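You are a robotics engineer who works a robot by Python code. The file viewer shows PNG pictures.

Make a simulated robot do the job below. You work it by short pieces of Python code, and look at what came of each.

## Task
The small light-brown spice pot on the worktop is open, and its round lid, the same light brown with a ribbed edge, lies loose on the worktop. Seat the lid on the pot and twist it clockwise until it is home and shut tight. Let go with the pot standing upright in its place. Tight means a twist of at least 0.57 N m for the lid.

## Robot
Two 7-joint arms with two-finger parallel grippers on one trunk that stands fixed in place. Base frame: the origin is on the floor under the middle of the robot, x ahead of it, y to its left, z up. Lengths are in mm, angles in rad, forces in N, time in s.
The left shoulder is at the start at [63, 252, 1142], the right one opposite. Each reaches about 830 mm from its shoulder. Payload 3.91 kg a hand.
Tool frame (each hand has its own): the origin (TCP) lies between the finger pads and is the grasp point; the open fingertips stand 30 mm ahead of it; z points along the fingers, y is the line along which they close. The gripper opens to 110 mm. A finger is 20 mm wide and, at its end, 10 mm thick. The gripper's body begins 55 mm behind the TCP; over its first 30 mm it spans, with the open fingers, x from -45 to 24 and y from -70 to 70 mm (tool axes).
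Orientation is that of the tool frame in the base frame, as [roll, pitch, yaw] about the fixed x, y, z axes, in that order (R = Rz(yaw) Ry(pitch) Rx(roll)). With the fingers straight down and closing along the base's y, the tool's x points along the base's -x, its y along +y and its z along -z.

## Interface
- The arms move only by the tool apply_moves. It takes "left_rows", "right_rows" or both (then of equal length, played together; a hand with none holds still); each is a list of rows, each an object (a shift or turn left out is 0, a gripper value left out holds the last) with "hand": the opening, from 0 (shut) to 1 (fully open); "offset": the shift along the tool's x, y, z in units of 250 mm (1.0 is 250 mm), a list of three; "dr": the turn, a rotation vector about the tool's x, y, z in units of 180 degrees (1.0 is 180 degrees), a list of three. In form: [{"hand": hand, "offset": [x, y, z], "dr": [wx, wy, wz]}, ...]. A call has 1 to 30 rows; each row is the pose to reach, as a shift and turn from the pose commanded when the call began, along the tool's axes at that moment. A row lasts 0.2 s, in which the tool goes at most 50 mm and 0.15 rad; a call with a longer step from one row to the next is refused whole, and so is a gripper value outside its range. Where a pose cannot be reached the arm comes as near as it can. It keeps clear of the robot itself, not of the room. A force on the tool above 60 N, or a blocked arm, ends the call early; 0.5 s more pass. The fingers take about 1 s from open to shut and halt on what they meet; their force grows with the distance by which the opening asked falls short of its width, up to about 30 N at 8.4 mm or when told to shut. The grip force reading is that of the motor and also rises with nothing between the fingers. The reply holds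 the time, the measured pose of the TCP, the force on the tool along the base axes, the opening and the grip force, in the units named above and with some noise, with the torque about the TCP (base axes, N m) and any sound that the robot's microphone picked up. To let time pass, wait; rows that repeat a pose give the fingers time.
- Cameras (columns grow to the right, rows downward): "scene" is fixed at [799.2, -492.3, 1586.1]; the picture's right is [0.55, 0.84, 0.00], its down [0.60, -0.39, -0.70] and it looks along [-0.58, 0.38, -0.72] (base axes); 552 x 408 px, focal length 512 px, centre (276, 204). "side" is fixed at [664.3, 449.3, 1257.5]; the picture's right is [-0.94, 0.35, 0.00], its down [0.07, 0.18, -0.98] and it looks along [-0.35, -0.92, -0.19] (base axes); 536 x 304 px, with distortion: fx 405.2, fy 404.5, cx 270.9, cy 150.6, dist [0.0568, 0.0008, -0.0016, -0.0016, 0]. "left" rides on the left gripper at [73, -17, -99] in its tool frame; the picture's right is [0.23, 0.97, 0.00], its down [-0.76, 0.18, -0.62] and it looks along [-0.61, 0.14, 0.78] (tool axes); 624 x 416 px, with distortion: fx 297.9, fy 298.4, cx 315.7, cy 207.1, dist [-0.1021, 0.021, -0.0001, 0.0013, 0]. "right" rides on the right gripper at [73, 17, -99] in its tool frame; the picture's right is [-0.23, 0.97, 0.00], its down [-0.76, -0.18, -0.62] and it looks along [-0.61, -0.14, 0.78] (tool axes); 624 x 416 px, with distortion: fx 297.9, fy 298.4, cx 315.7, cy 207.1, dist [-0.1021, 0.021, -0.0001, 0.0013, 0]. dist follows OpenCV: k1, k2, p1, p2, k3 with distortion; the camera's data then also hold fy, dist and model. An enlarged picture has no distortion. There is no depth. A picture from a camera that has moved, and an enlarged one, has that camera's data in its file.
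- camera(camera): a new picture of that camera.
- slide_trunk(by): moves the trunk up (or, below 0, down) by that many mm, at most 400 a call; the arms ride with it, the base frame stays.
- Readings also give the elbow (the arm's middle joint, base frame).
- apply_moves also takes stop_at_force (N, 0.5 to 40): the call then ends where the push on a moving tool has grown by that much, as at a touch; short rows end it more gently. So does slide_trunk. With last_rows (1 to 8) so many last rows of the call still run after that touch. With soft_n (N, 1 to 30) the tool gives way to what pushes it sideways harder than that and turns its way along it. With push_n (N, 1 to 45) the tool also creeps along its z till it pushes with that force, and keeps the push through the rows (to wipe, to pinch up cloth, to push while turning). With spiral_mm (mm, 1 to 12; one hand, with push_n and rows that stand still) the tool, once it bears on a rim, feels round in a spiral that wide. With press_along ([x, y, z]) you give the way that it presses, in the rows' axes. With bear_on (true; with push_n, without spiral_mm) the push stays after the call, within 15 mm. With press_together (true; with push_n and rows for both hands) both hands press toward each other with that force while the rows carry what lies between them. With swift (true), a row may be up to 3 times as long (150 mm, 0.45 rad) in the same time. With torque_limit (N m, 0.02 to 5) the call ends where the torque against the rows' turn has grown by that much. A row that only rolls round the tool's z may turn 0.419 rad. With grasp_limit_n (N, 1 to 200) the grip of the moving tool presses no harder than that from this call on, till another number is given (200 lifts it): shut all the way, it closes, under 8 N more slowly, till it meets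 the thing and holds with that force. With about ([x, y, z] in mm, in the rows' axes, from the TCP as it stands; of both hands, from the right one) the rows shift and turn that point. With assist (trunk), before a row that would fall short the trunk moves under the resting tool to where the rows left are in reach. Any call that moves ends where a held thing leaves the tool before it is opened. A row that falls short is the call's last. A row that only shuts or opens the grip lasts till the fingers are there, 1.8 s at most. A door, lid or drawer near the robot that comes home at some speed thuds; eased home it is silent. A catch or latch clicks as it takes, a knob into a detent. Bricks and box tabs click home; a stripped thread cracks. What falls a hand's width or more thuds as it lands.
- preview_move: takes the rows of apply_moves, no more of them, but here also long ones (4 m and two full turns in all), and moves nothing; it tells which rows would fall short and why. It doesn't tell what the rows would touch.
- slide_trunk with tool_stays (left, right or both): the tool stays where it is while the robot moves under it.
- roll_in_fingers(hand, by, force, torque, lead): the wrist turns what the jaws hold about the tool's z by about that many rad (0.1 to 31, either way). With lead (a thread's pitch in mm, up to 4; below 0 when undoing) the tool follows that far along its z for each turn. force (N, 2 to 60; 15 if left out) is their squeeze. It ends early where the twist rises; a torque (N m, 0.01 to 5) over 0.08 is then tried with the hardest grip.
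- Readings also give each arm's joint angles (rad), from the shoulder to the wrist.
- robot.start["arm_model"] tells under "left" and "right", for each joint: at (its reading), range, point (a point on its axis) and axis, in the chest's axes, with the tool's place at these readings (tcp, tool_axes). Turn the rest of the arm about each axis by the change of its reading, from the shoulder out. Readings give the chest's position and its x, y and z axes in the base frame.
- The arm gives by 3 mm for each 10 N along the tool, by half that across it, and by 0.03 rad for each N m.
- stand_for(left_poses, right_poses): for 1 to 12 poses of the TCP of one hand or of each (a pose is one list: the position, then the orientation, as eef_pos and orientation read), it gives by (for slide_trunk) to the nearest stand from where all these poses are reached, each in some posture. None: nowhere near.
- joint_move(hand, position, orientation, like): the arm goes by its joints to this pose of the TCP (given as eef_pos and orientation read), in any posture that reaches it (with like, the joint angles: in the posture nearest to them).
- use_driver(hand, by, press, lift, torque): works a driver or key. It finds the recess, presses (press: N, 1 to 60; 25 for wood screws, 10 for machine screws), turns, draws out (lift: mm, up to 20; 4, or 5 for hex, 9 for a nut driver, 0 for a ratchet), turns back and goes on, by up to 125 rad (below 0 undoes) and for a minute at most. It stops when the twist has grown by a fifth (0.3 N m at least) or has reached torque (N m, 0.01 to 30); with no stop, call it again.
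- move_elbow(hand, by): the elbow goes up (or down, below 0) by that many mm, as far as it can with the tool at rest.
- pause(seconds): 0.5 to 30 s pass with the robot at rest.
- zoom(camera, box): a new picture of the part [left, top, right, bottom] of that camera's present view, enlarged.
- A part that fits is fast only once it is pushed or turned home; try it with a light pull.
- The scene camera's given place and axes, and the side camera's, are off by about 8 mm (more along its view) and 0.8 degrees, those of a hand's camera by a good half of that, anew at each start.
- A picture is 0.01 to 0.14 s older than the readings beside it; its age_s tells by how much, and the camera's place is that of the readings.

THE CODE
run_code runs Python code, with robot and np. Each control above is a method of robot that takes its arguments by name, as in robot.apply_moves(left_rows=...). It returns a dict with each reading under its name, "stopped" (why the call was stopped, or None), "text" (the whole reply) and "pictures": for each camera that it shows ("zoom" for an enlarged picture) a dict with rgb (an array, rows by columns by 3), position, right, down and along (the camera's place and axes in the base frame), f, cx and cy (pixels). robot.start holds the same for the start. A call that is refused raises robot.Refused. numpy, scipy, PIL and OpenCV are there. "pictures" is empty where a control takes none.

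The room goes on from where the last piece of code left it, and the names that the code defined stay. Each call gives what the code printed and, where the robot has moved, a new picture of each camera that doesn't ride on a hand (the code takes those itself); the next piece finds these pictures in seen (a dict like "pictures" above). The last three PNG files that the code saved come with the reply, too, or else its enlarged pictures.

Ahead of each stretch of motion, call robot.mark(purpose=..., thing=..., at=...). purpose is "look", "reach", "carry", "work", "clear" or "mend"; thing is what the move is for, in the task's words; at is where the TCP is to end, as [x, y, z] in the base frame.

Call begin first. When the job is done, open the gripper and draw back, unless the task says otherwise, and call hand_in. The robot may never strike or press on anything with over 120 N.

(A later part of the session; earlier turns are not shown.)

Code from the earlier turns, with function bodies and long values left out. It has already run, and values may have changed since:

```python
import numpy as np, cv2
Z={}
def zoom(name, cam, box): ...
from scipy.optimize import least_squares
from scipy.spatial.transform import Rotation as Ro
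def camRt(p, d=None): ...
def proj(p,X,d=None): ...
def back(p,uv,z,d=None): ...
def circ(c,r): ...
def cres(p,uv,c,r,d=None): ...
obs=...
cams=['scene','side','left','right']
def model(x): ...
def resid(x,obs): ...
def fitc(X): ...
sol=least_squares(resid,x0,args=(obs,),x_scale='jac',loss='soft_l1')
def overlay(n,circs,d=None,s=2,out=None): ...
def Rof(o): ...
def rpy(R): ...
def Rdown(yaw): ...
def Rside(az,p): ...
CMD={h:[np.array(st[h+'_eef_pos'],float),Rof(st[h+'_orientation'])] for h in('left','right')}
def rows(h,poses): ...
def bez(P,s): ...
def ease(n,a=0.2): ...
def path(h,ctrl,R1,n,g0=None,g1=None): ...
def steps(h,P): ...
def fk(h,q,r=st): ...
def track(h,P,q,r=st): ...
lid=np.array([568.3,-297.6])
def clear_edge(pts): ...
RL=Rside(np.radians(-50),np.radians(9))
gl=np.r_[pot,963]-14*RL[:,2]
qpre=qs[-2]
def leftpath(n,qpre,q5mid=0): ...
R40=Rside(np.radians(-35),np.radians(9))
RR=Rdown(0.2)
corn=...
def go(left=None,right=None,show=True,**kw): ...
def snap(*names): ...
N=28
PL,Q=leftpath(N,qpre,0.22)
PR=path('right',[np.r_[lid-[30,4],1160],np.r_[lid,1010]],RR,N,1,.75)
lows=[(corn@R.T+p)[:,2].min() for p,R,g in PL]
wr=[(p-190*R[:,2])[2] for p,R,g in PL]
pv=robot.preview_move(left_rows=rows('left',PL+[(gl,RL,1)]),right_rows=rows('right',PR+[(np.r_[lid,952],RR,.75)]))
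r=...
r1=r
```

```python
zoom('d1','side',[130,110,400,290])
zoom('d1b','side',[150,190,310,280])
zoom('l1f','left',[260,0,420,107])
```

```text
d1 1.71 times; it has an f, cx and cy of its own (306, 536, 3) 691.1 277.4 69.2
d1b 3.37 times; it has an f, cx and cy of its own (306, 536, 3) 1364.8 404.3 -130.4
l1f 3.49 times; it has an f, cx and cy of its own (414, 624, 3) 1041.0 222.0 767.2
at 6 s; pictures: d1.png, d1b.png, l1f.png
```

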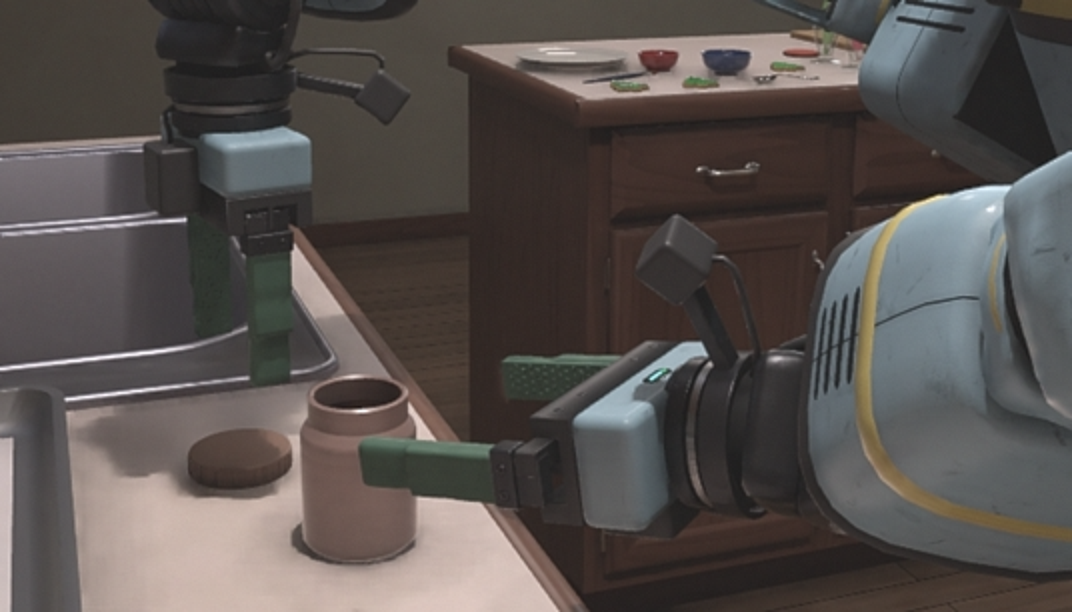

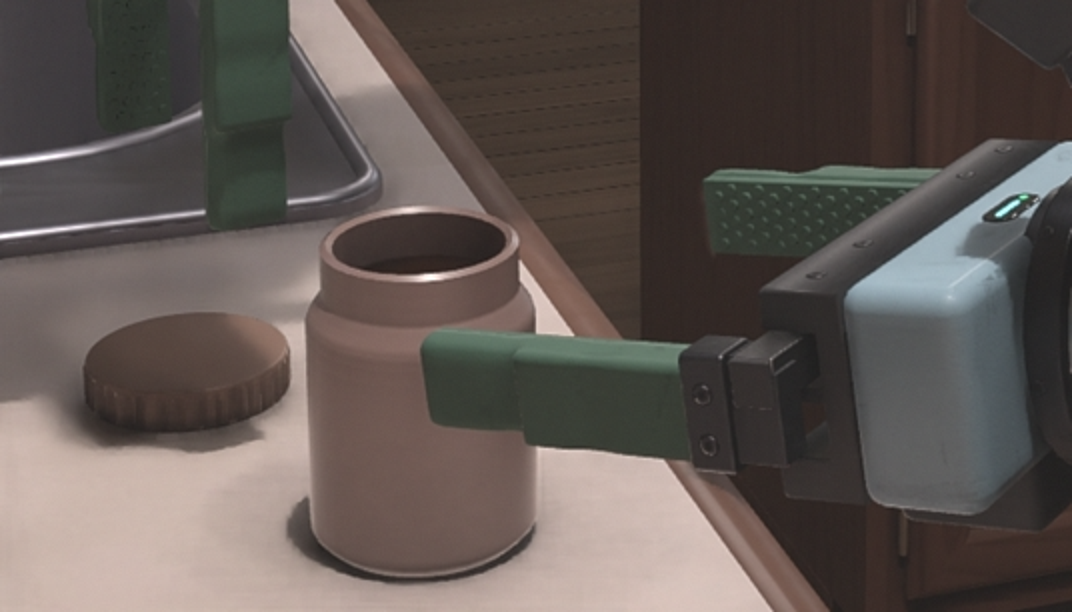

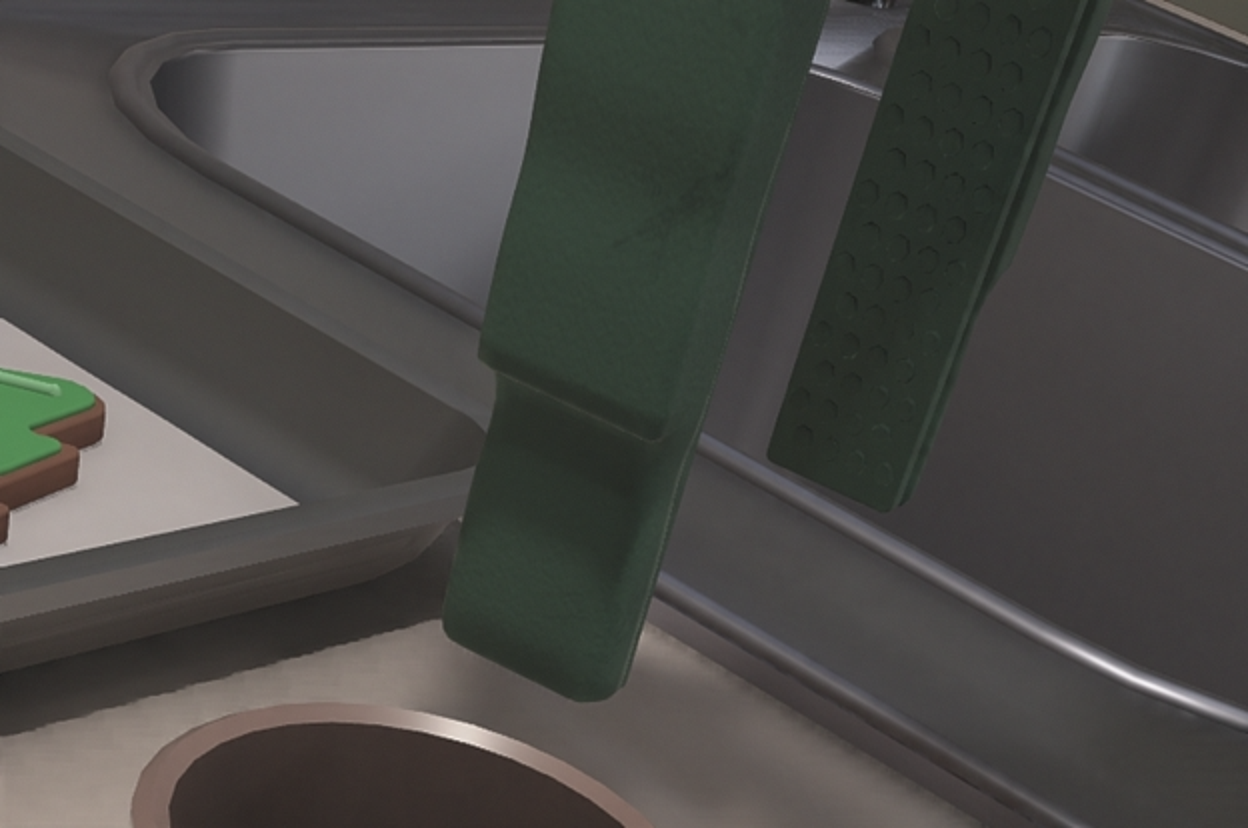

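```python
obs2=obs+[
('l1','left','rim',[(456,222),(478,180),(530,158),(590,154),(660,165),(740,198),(800,250),(820,297),(800,336),(750,359),(690,363),(610,350),(530,315),(475,268)]),
('l1','left','rin',[(480,224),(500,187),(550,168),(600,167),(670,181),(740,215),(785,256),(799,295),(780,326),(740,344),(690,348),(620,336),(550,308),(500,268)]),
('l1','left','base',[(395,665),(430,707),(500,748),(570,761),(640,750),(690,717)]),
('r1','right','lidtop',[(367,360),(385,440),(440,522),(510,565),(590,578),(680,558),(760,500),(800,430),(812,355),(790,265),(740,203),(670,163),(590,150),(510,165),(440,207),(390,275)]),
('r1','right','lidbot',[(440,172),(510,135),(590,120),(660,131),(720,165)]),
('r1p','right','rim',[(602,600),(618,700),(680,757),(790,784),(900,765),(1060,697),(1200,608),(640,450),(720,322),(800,230),(970,105),(1130,35),(1220,18)]),
('r1p','right','rin',[(646,585),(655,650),(700,716),(815,749),(950,722),(1100,642),(1230,530),(680,455),(760,330),(890,205),(1050,115),(1200,80)]),
('r1p','right','base',[(197,360),(207,440),(235,492),(225,230),(295,112),(400,12)]),
('s_pot','scene','rin',[(408,220),(440,135),(500,95),(565,84),(650,103),(720,163),(754,245),(730,318),(665,367),(595,379),(510,359),(440,300)]),
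]
def tw(r,h,p): return np.array(r[h+'_eef_pos'])+Rof(r[h+'_orientation'])@np.array(p,float)
pobs=[('r1','right',r1,'right',[(1,1,1041,410),(-1,1,1049,603),(1,-1,171,596),(-1,-1,242,752)]),
('l1','left',r1,'left',[(1,-1,90,301),(-1,-1,97,468),(1,1,1143,524),(-1,1,1069,660)]),
('l1f','left',r1,'right',[(-1,-1,766,458),(1,-1,890,514)]),
('d1b','side',r1,'right',[(-1,-1,108,132),(1,-1,172,123)]),
('d1b','side',r1,'left',[(1,1,704,181),(-1,1,712,253)])]
def model(x):
    px,py,zr,rr,rb,zt,lx,ly,hl,rl=x[:10]
    return {'rim':((px,py,zr-.4),rr),'rin':((px,py,zr),x[34]),'base':((px,py,zt+x[35]),rb),'lidtop':((lx,ly,zt+hl),rl),'lidbot':((lx,ly,zt),rl+0.4)}
def resid2(x):
    out=[resid(x,obs2)]; D={c:x[10+6*i:16+6*i] for i,c in enumerate(cams)}
    for n,c,r,h,L in pobs:
        for sx,sy,u,v in L:
            out.append((proj(Z[n],tw(r,h,(sx*x[36],sy*(r[h+'_width']/2+x[37]),x[38])),D[c])[0]-np.array([u,v])/2)/1.5)
    out.append([(x[35]-2)/1.5,(x[36]-10)/.7,x[37]/.7,(x[38]-30)/.5])
    return np.concatenate(out)
s2=least_squares(resid2,np.r_[sol.x,21.5,2,10,0,30],x_scale='jac',loss='soft_l1')
cov=np.linalg.inv(s2.jac.T@s2.jac)
print(s2.x[:10],s2.x[34:]); print(np.sqrt(np.diag(cov))[:10]); print(s2.x[10:34].reshape(4,6)); print(s2.cost,len(s2.fun)); print(s2.fun[-32:])
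D={c:s2.x[10+6*i:16+6*i] for i,c in enumerate(cams)}; m=model(s2.x)
px,py=s2.x[:2]; zr=s2.x[2]
for n,c in (('l1','left'),('r1','right'),('d1b','side')): overlay(n,list(m.values())+[((px,py,zr-12),24.7),((px,py,zr-20),28.7)],D[c])
```

```text
[ 525.325 -194.242  992.825   24.872   28.539  915.182  569.752 -300.364   10.748   28.352] [21.879  2.941  9.766  0.981 29.397]
[0.202 0.197 0.281 0.058 0.168 0.36  0.248 0.199 0.182 0.067]
[[-0.675 -2.961 -2.412  0.014 -0.006  0.008]
 [-3.185  8.828  6.598  0.004  0.004 -0.01 ]
 [ 2.823 -0.036  3.931  0.005  0.     0.007]
 [-2.577 -2.437  2.914 -0.008 -0.006  0.008]]
81.28015238373155 276
[-0.82  -1.04  -0.581 -4.167 -0.003  0.576  0.982  0.088 -0.314  0.831 -0.537  2.32   0.247 -1.052  0.339 -0.528 -0.055  0.574 -0.414  0.475 -0.529
 -0.399 -0.199 -1.027  0.724 -0.544  1.198 -0.24   0.627 -0.334  1.401 -1.205]
at 6 s; pictures: l1_o.png, r1_o.png, d1b_o.png
```

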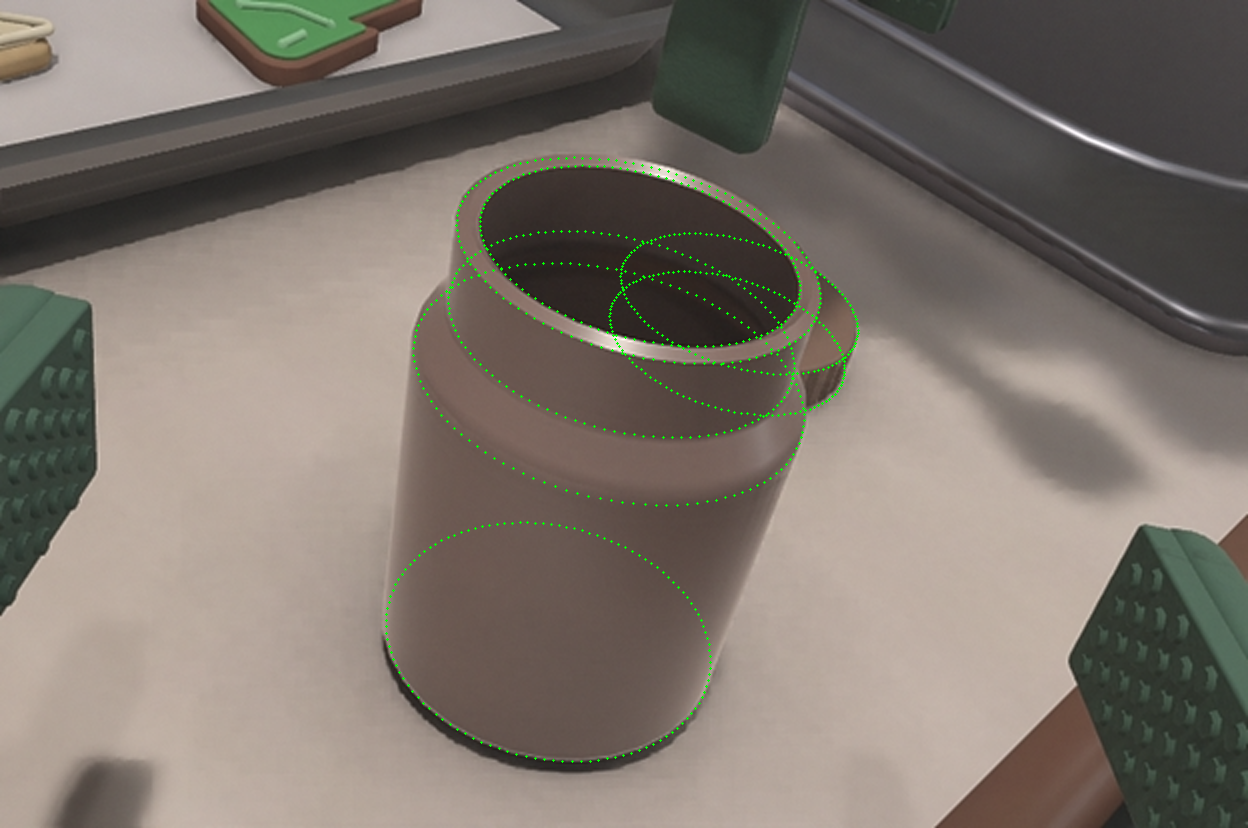

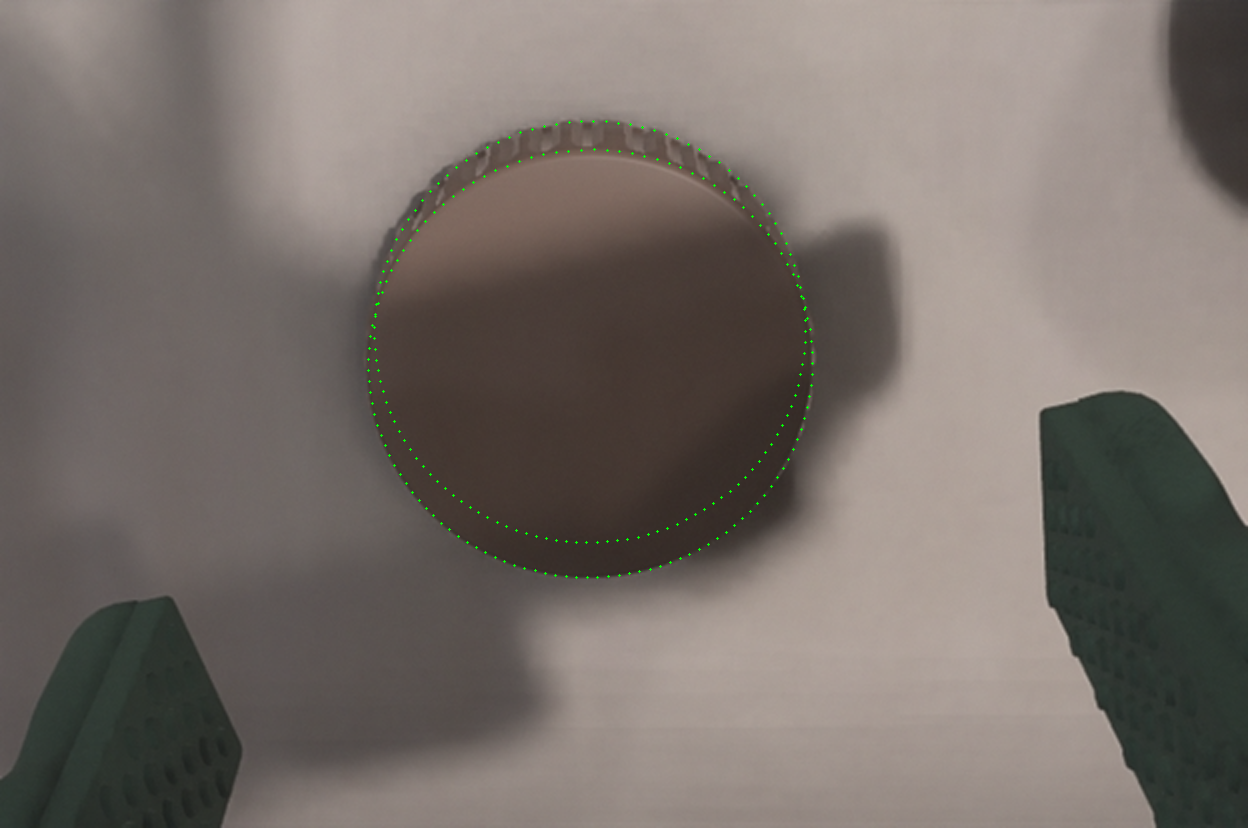

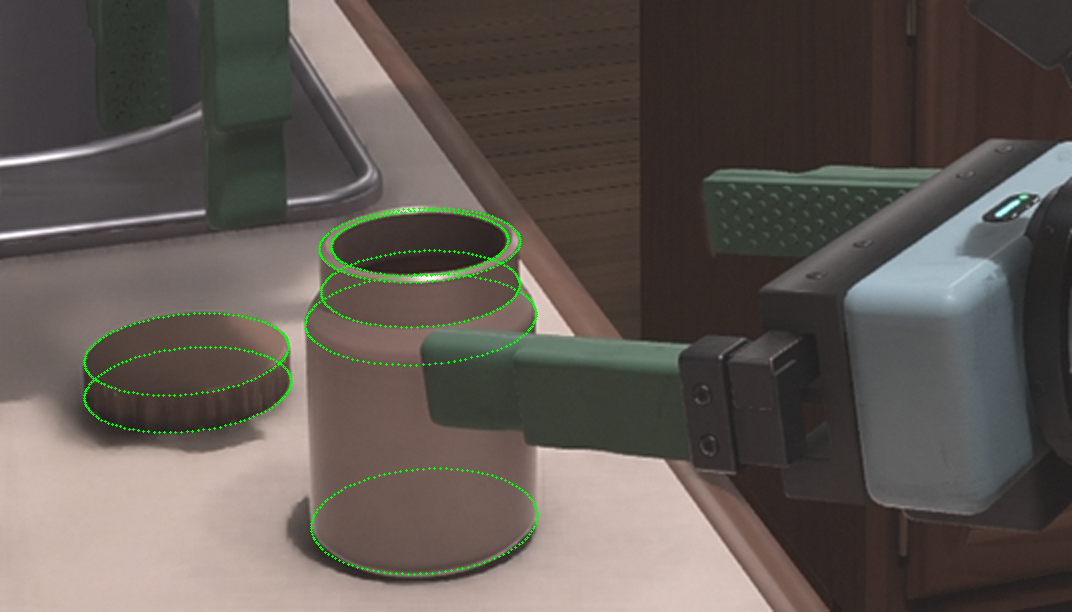

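```python
pot=s2.x[:2].copy(); lid=s2.x[6:8].copy(); zt=s2.x[5]
def sync(r,h,rot=False):
    CMD[h][0]=np.array(r[h+'_eef_pos'],float)
    if rot: CMD[h][1]=Rof(r[h+'_orientation'])
for h in('left','right'):
    print(h,Ro.from_matrix(Rof(r1[h+'_orientation'])@CMD[h][1].T).as_rotvec()); sync(r1,h)
gl=np.r_[pot,959]-14*RL[:,2]; gr=np.r_[lid,947.3]
PL=path('left',[gl-30*RL[:,2]+[0,0,2],gl],RL,8,1,.68)
PR=path('right',[gr+[0,0,30],gr],RR,8,.75,.68)
print(steps('left',PL),steps('right',PR))
pv=robot.preview_move(left_rows=rows('left',PL),right_rows=rows('right',PR)); print(pv['text'])
if pv['text'].startswith('every'):
    robot.mark(purpose='reach',thing='lid (right hand) and spice pot (left hand)',at=gr.tolist())
    r2=go(PL,PR)
    C2=snap('left','right'); zoom('d2','side',[140,190,300,290])
```

```text
left [-0.    -0.005 -0.003]
right [-0.    -0.002 -0.004]
[12.56  0.  ] [9.553 0.   ]
every row is in reach
None
clock: 8.3
left_eef_pos: [516.5, -182.8, 963.4]
left_orientation: [-3.114, -1.42, -0.903]
left_ft_force: [-0.3, -0.1, -0.4]
left_wrist_torque: [0.0, 0.0, 0.03]
left_width: 74.2
left_finger_force: 0.1
left_joint angles: [2.124, -0.016, -2.14, 1.702, -0.302, -0.853, -0.935]
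left_elbow: [395.6, 222.3, 1157.9]
right_eef_pos: [568.8, -299.8, 947.7]
right_orientation: [3.141, 0.0, -2.94]
right_ft_force: [0.2, 0.3, -0.8]
right_wrist_torque: [-0.02, -0.01, 0.0]
right_width: 76.0
right_finger_force: 0.1
right_joint angles: [-0.717, 2.429, 0.932, 1.503, -1.232, 1.237, -2.707]
right_elbow: [316.9, -449.6, 1230.1]
left joints allow a turn about the tool's z of: [0.698, -4.189]
right joints allow a turn about the tool's z of: [5.76, -0.349]
trunk travel left (down, up): [-405.0, 109.0]
chest position: [44.8, 0.8, 1151.0]
chest axes: [[0.8967, 0.0, -0.4426], [0.0, 1.0, 0.0], [0.4426, 0.0, 0.8967]]
d2 3.07 times; it has an f, cx and cy of its own (306, 536, 3) 1244.8 422.8 -120.6
at 8 s; pictures: scene, side, left_now.png, right_now.png, d2.png
```

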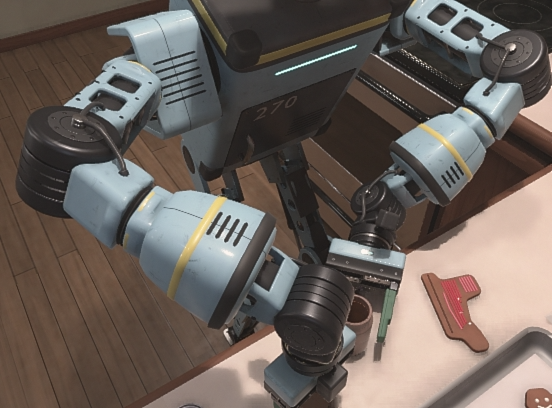

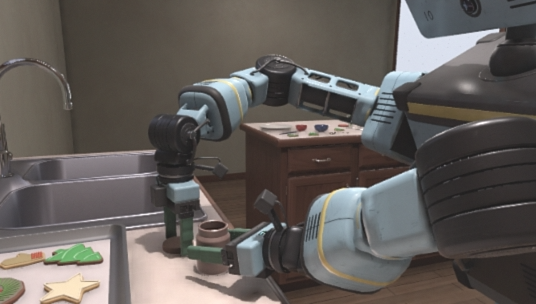

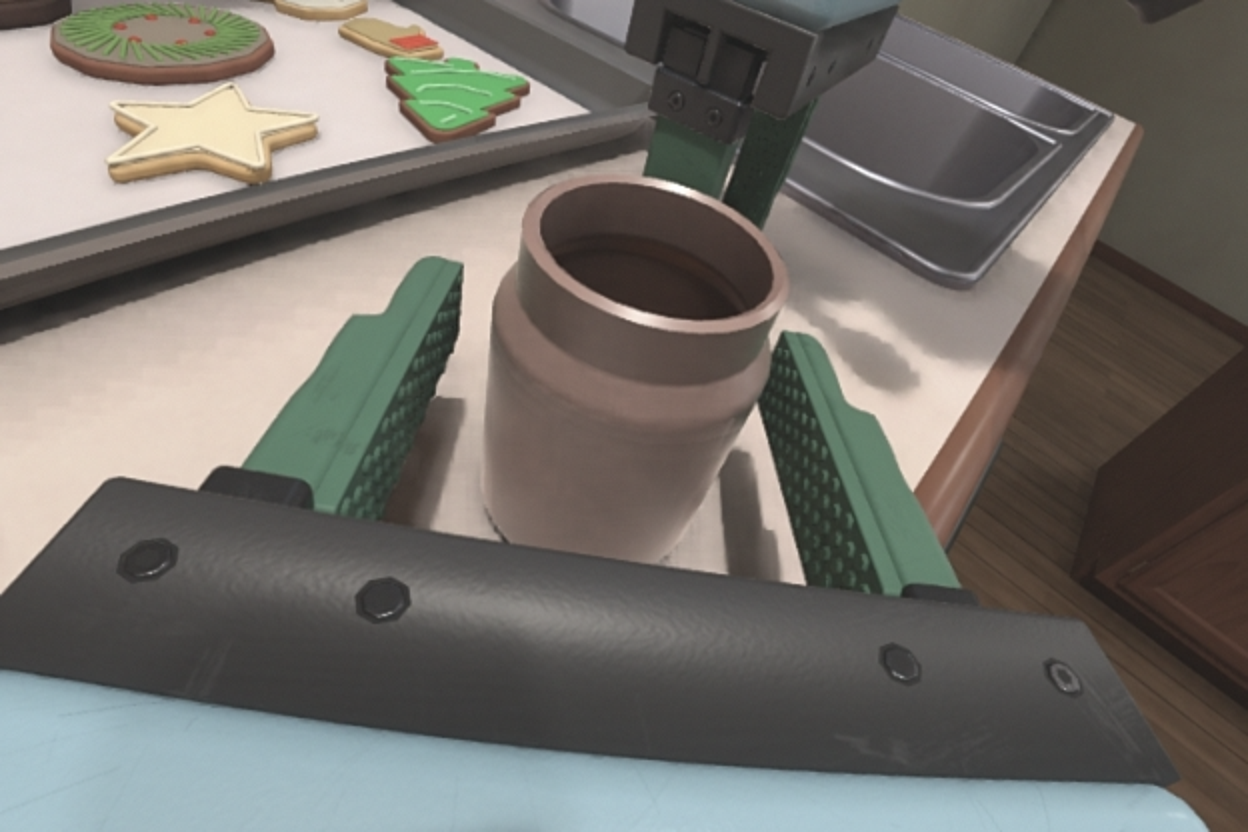

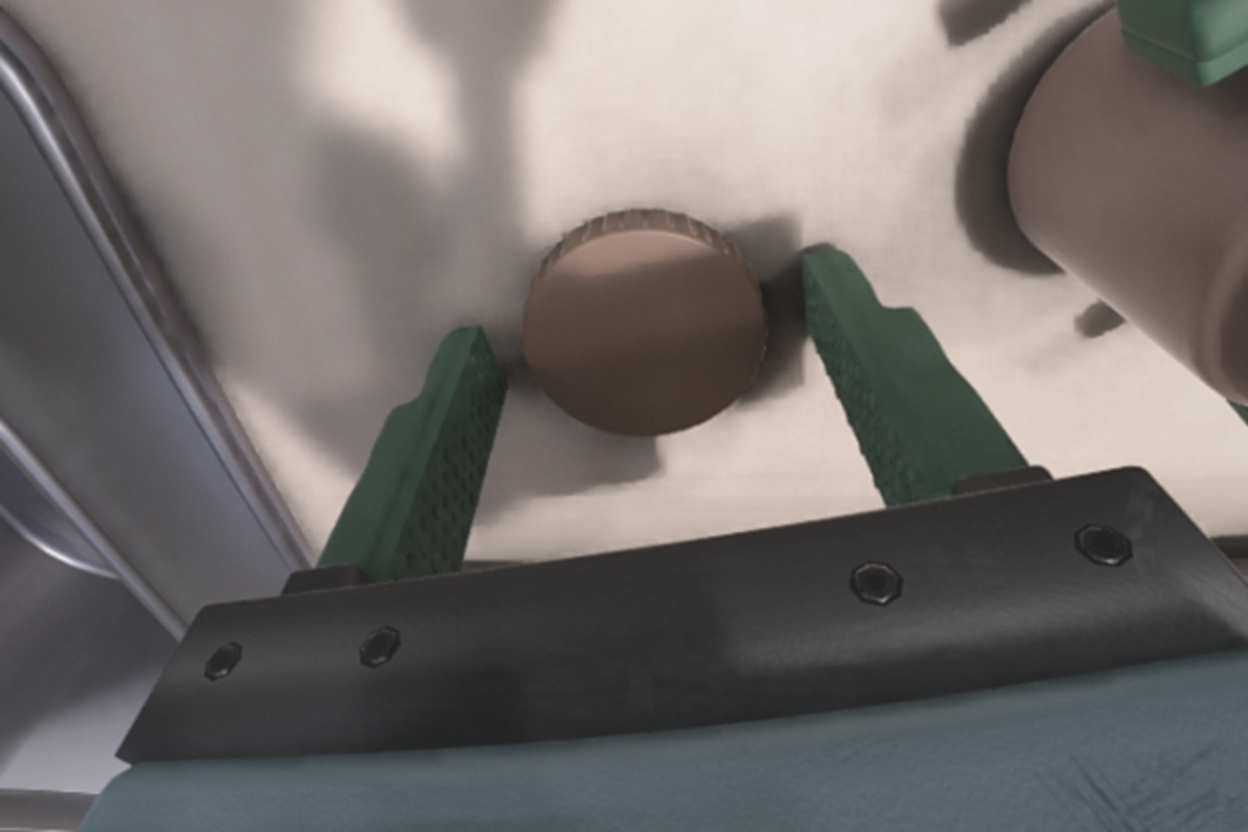

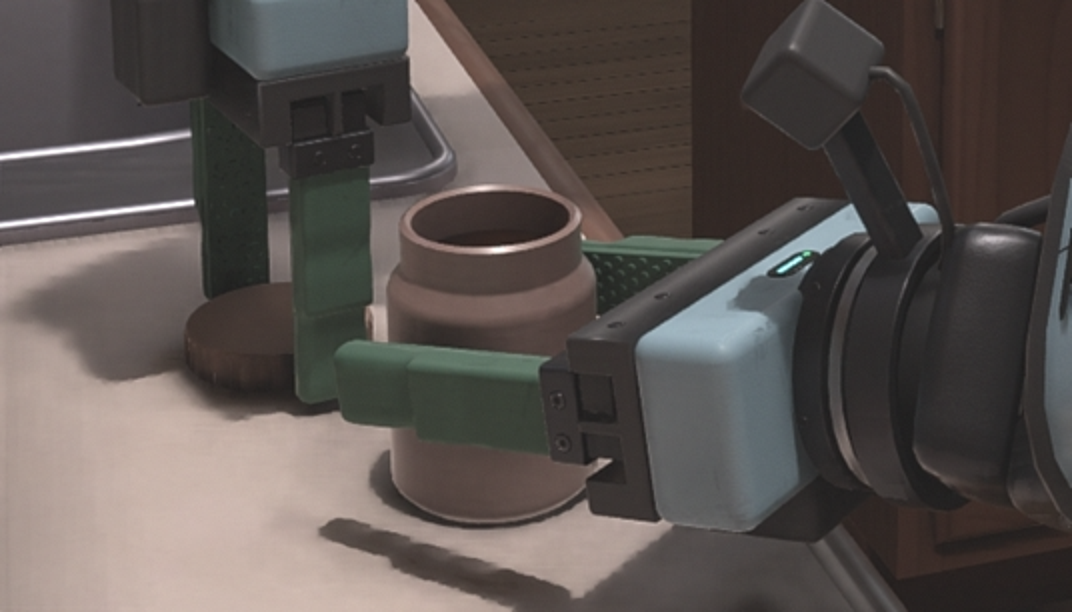

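```python
zoom('r2','right',[215,80,425,240]); zoom('l2','left',[210,70,420,230])
overlay('r2',[m['lidtop'],m['lidbot']],D['right']); overlay('l2',[m['rim'],m['rin']],D['left'])
from scipy.ndimage import map_coordinates, gaussian_filter
def edges(n,c,r,d,angs,w=2.0,sign=0):
    p=Z[n]; g=gaussian_filter(p['rgb'].astype(float).mean(2),.7); out=[]
    for a in angs:
        rs=r+np.linspace(-w,w,81); uv=proj(p,np.c_[c[0]+rs*np.cos(a),c[1]+rs*np.sin(a),np.full(81,c[2])],d)
        v=np.gradient(map_coordinates(g,[uv[:,1]-.5,uv[:,0]-.5],order=3)); v=abs(v) if sign==0 else v*sign
        out.append(uv[np.argmax(v)])
    return np.array(out)
def fitcirc(n,uv,c,r,d,freez=True):
    f=lambda x: cres(Z[n],uv,(x[0],x[1],x[2] if freez else c[2]),r if freez else x[2],d)
    s=least_squares(f,[c[0],c[1],c[2] if freez else r],loss='cauchy',f_scale=.7); return s.x,np.median(abs(s.fun))
A=np.linspace(0,2*np.pi,60,endpoint=False)
uv=edges('r2',*m['lidtop'],D['right'],A); a=fitcirc('r2',uv,*m['lidtop'],D['right']); b=fitcirc('r2',uv,*m['lidtop'],D['right'],False); print(a,b)
print('lid in tool',Rof(r2['right_orientation']).T@(a[0]-r2['right_eef_pos']))
uv=edges('l2',*m['rin'],D['left'],A,sign=1); a=fitcirc('l2',uv,*m['rin'],D['left']); print(a,fitcirc('l2',uv,*m['rin'],D['left'],False))
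print('pot in tool',Rof(r2['left_orientation']).T@(np.r_[a[0][:2],961]-r2['left_eef_pos']))
print(Rof(r2['left_orientation']))
```

```text
r2 2.52 times; it has an f, cx and cy of its own (414, 624, 3) 750.7 301.1 329.8
l2 2.51 times; it has an f, cx and cy of its own (414, 624, 3) 746.9 314.4 355.5
(array([ 569.562, -298.38 ,  925.744]), np.float64(0.6913340485037169)) (array([ 569.713, -298.234,   28.103]), np.float64(0.5934110609982669))
lid in tool [-1.031  1.226 21.957]
(array([ 524.707, -193.749,  992.824]), np.float64(0.2535488012573004)) (array([ 524.706, -193.747,   21.879]), np.float64(0.2535486861837715))
pot in tool [-0.318  0.719 13.87 ]
[[ 0.093 -0.768  0.634]
 [-0.118 -0.64  -0.759]
 [ 0.989 -0.004 -0.15 ]]
at 8 s; pictures: l2.png, r2_o.png, l2_o.png
```

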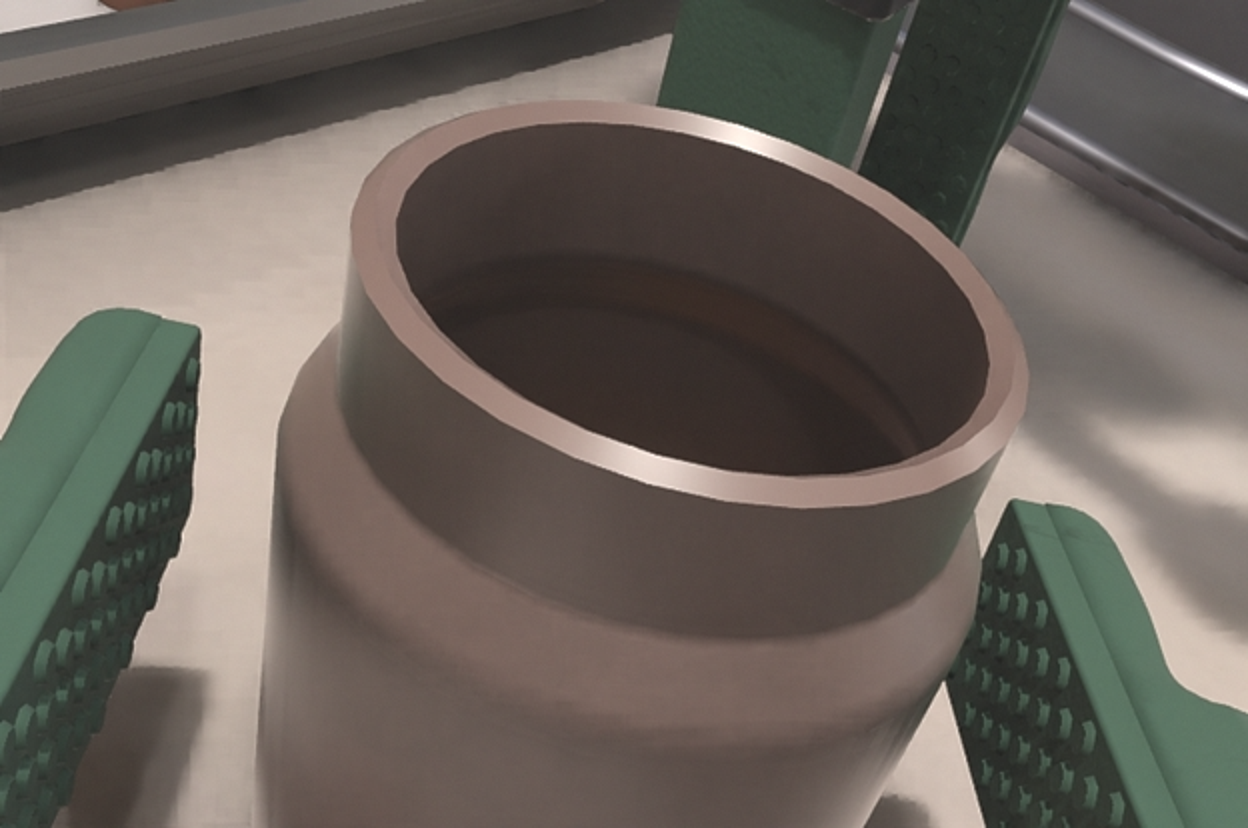

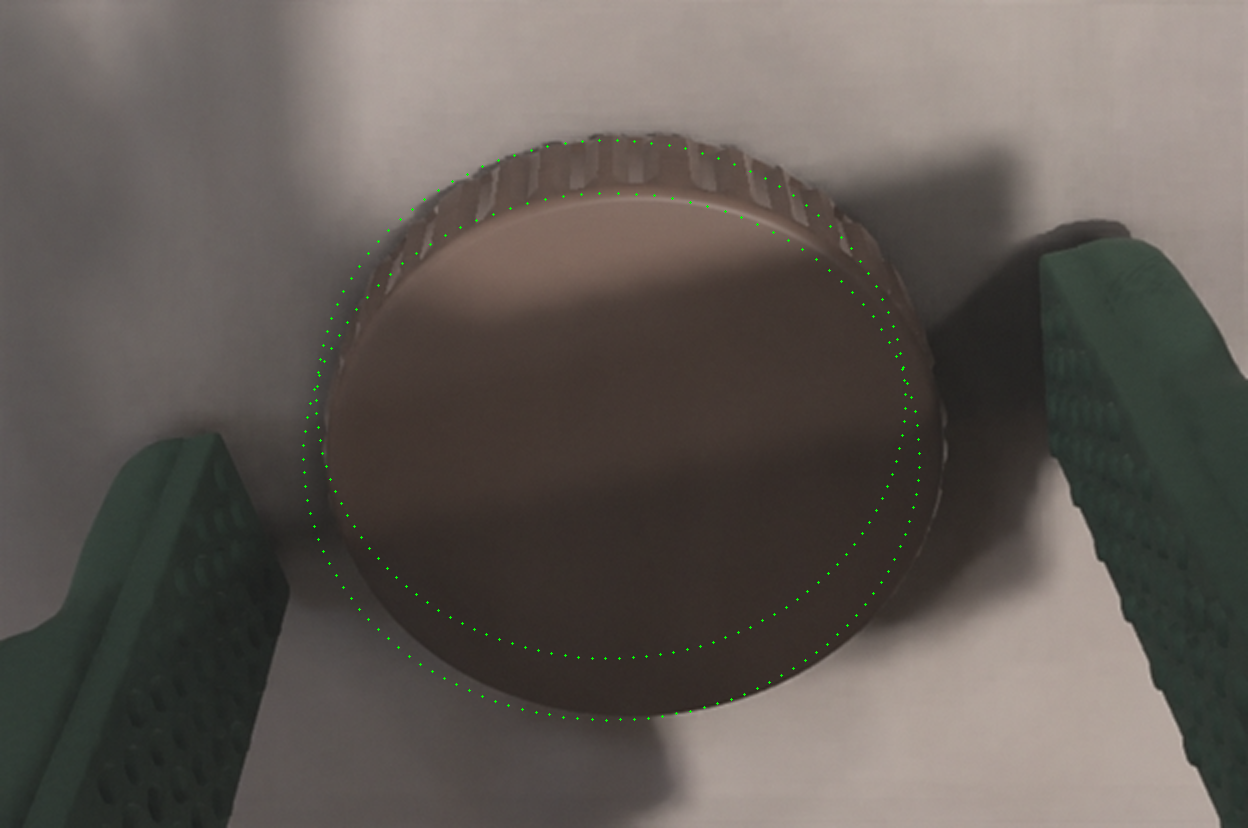

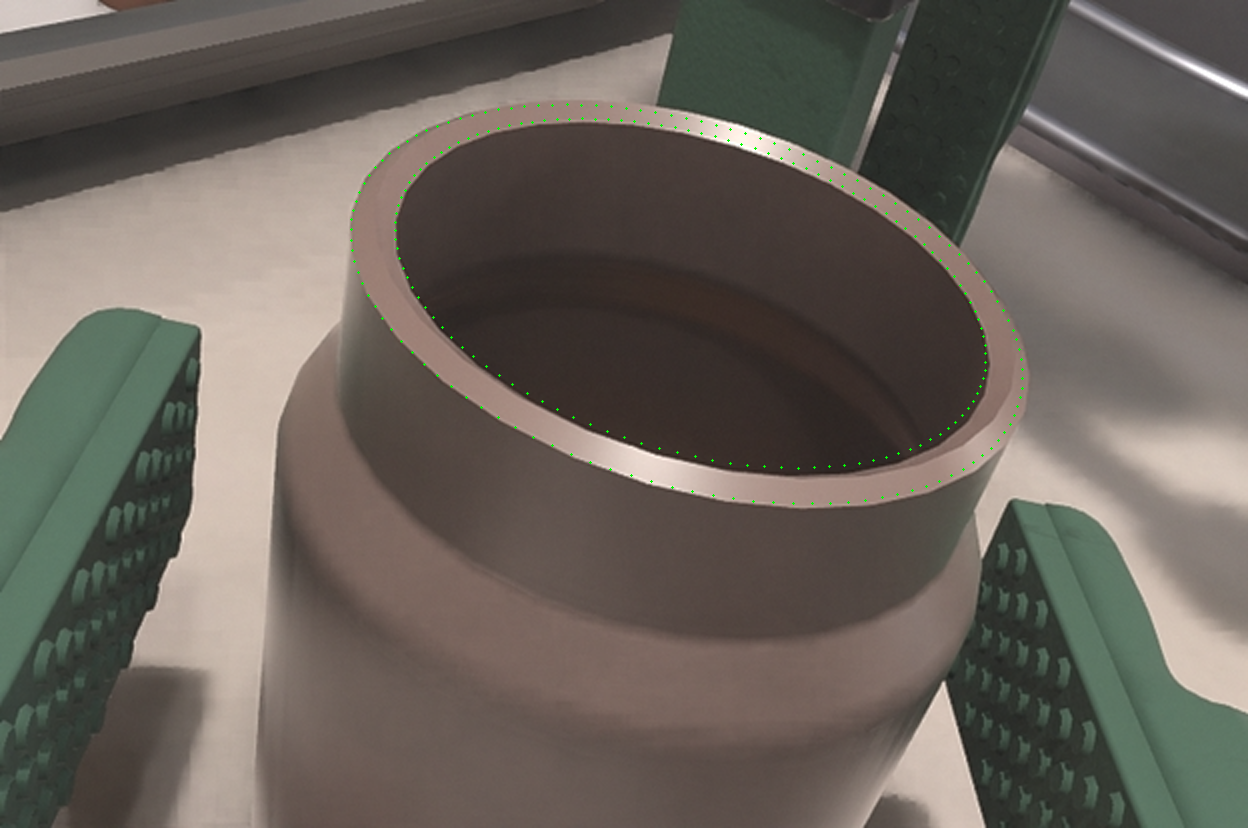

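```python
print(proj(Z['r2'],tw(r2,'right',(0,0,29.4)),D['right'])*2)
pr=CMD['right'][0]+RR@np.array([-.9,.8,.7]); pl=CMD['left'][0]+RL@np.array([0,.6,0])+[0,0,-1.5]
robot.mark(purpose='reach',thing='lid (right hand) and spice pot (left hand)',at=pr.tolist())
gs=[.6,.55,.45,.3,0,0]
r3=go([(pl,RL,g) for g in gs],[(pr,RR,g) for g in gs])
zoom('r3','right',[215,80,425,240]); zoom('l3','left',[210,70,420,230])
uv=edges('r3',(569.6,-299,925.8),28.3,D['right'],A); a=fitcirc('r3',uv,*m['lidtop'],D['right']); print(a); lidc=a[0]
lid_t=Rof(r3['right_orientation']).T@(a[0]-r3['right_eef_pos']); print('lid in tool',lid_t)
uv=edges('l3',*m['rin'],D['left'],A,sign=1); a=fitcirc('l3',uv,*m['rin'],D['left']); print(a); potc=a[0]
print('pot in tool',Rof(r3['left_orientation']).T@(np.r_[a[0][:2],960]-r3['left_eef_pos']))
overlay('r3',[(lidc,28.35)],D['right']); overlay('l3',[(potc,21.88),(potc,24.87)],D['left'])
```

```text
[[616.214 438.546]]
None
clock: 10.0
left_eef_pos: [515.4, -182.5, 959.9]
left_orientation: [-3.109, -1.416, -0.909]
left_ft_force: [0.5, -0.3, 0.1]
left_mean force: [-0.08, -0.39, 0.29]
left_wrist_torque: [0.02, -0.02, -0.02]
left_width: 56.2
left_finger_force: 29.0
left_joint angles: [2.121, -0.016, -2.14, 1.7, -0.307, -0.853, -0.935]
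left_elbow: [397.3, 220.9, 1157.6]
right_eef_pos: [569.9, -299.0, 946.5]
right_orientation: [3.141, 0.0, -2.94]
right_ft_force: [0.0, -0.1, -0.2]
right_mean force: [-0.21, -0.08, -0.1]
right_wrist_torque: [0.01, -0.04, 0.01]
right_width: 56.0
right_finger_force: 29.3
right_joint angles: [-0.721, 2.433, 0.932, 1.499, -1.23, 1.236, -2.707]
right_elbow: [317.0, -450.9, 1228.5]
left joints allow a turn about the tool's z of: [0.698, -4.189]
right joints allow a turn about the tool's z of: [5.76, -0.349]
trunk travel left (down, up): [-405.0, 109.0]
chest position: [44.7, 0.8, 1150.9]
chest axes: [[0.8968, 0.0, -0.4425], [0.0, 1.0, 0.0], [0.4425, 0.0, 0.8968]]
r3 2.52 times; it has an f, cx and cy of its own (414, 624, 3) 750.7 301.1 329.8
l3 2.51 times; it has an f, cx and cy of its own (414, 624, 3) 746.9 314.4 355.5
(array([ 568.642, -297.085,  925.955]), np.float64(2.1402582380599617))
lid in tool [ 0.849  2.116 20.546]
(array([ 526.239, -193.431,  992.412]), np.float64(0.24236493947993024))
pot in tool [ 2.455 -1.341 15.138]
at 10 s; pictures: scene, side, l3.png, r3_o.png, l3_o.png
```

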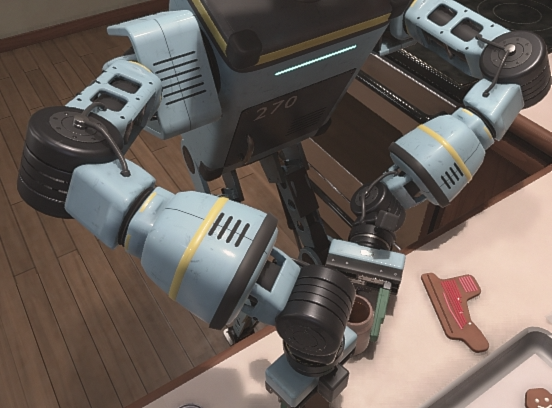

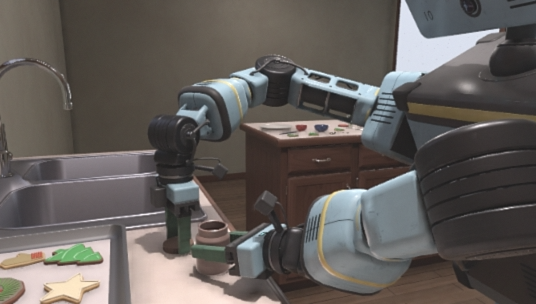

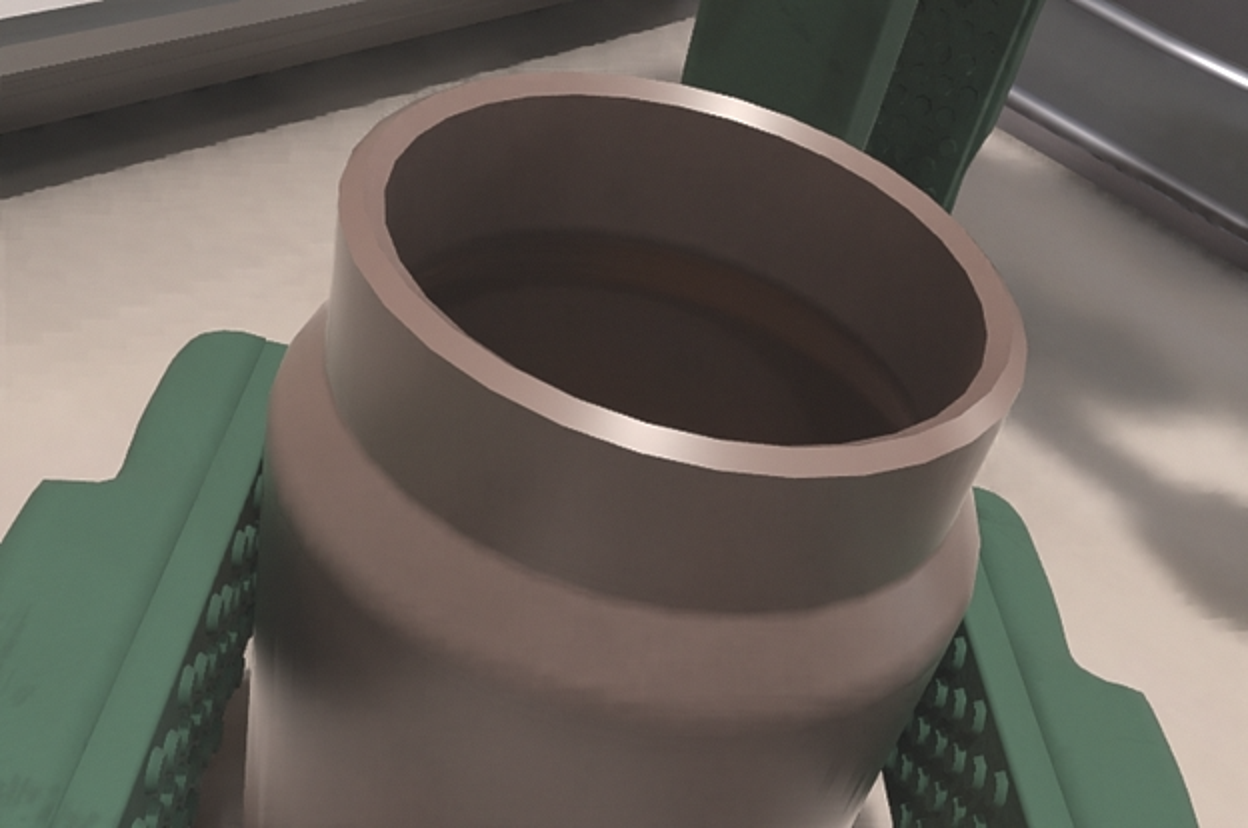

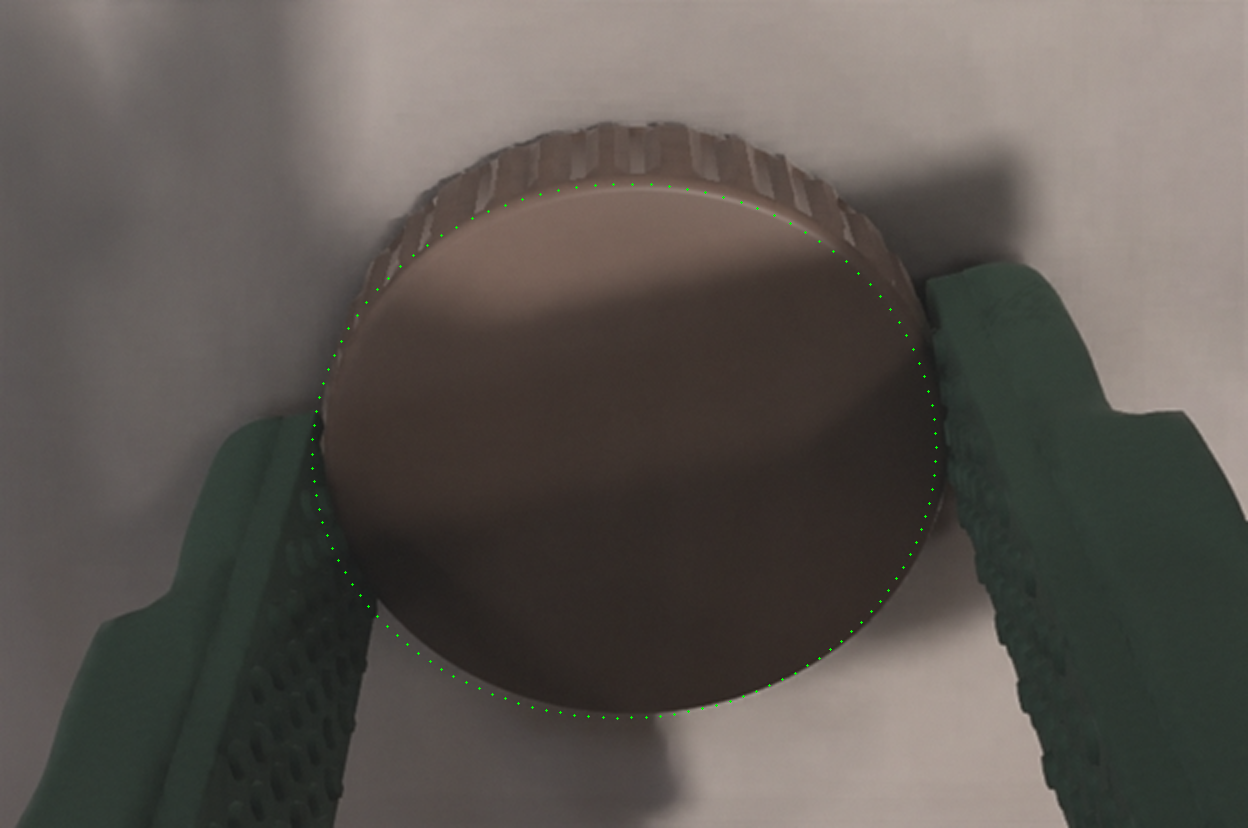

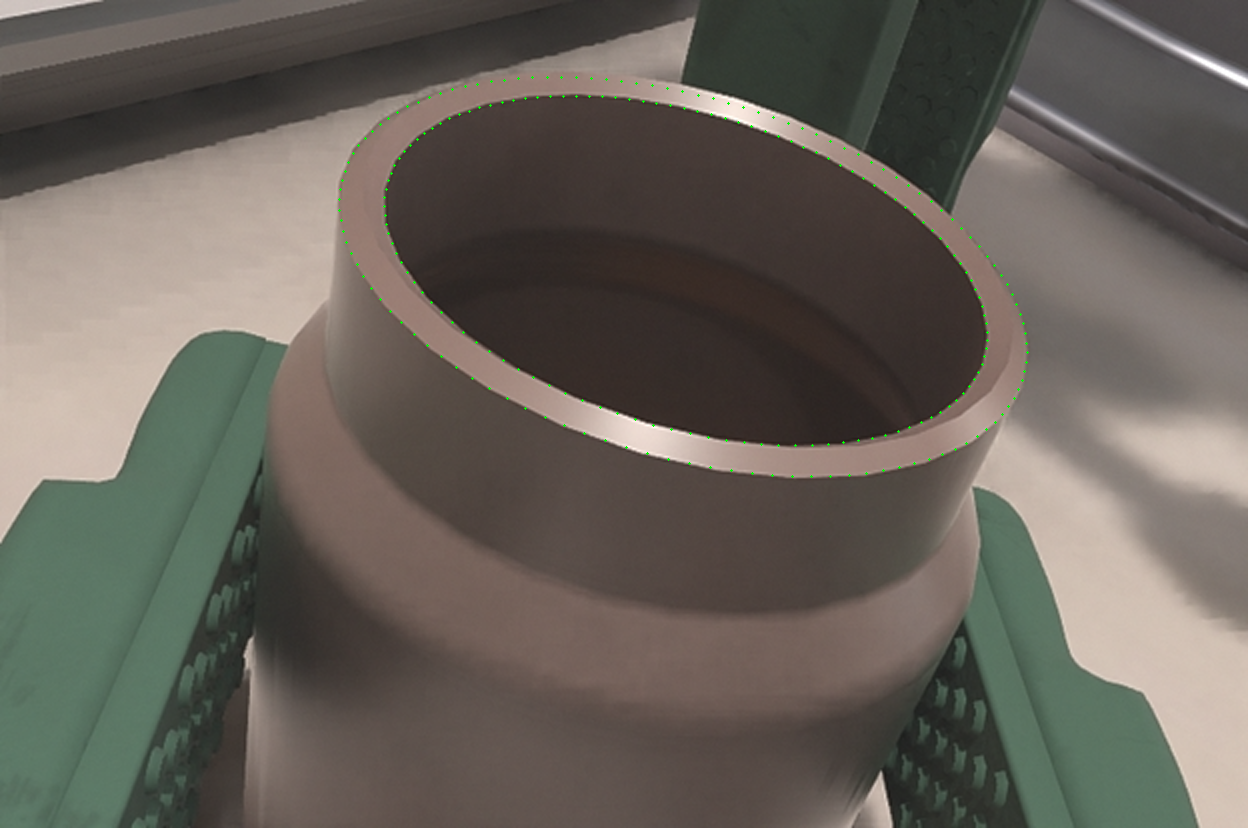

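```python
pot=np.array([525.3,-193.8]); CMD['right'][0]=np.array([569.7,-298.9,946.7])
R1=Rdown(0.62); hov=np.r_[pot,1030.5]
PR=path('right',[CMD['right'][0]+[0,0,105],np.r_[pot+[8,-19],1072],hov],R1,13)
for p,R,g in PR: print(np.linalg.norm(p[:2]-pot).round(1),(p[2]-31.5-992.8).round(1))
print(steps('right',PR))
pv=robot.preview_move(right_rows=rows('right',PR+[(hov-[0,0,14],Rdown(.62-a),None) for a in np.arange(0,5.7,.4)])); print(pv['text'])
ok=all(np.linalg.norm(p[:2]-pot)>85 or p[2]-31.5-992.8>5.5 for p,R,g in PR)
if pv['text'].startswith('every') and ok:
    robot.mark(purpose='carry',thing='lid',at=hov.tolist())
    r4=go(right=PR)
    zoom('l4','left',[200,20,440,200]); zoom('d4','side',[170,200,260,251]); zoom('r4','right',[190,30,450,230])
```

```text
113.8 -68.2
111.7 -49.7
105.5 -27.7
96.3 -9.6
84.8 4.7
71.7 15.3
57.7 22.3
43.7 25.8
30.2 25.9
18.0 22.8
7.8 16.4
2.1 9.9
0.0 6.2
[22.83   0.038]
right hand would fall short: row 23, 24, 25, 26, 27, 28 (row 23: joint 1, 7 at its end (1 is at the shoulder); short by 2.0 mm and 2.409 rad; another posture of the arm reaches the last pose; with assist the robot looks for a place from which the rows are in reach)
at 10 s; pictures: scene, side
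```

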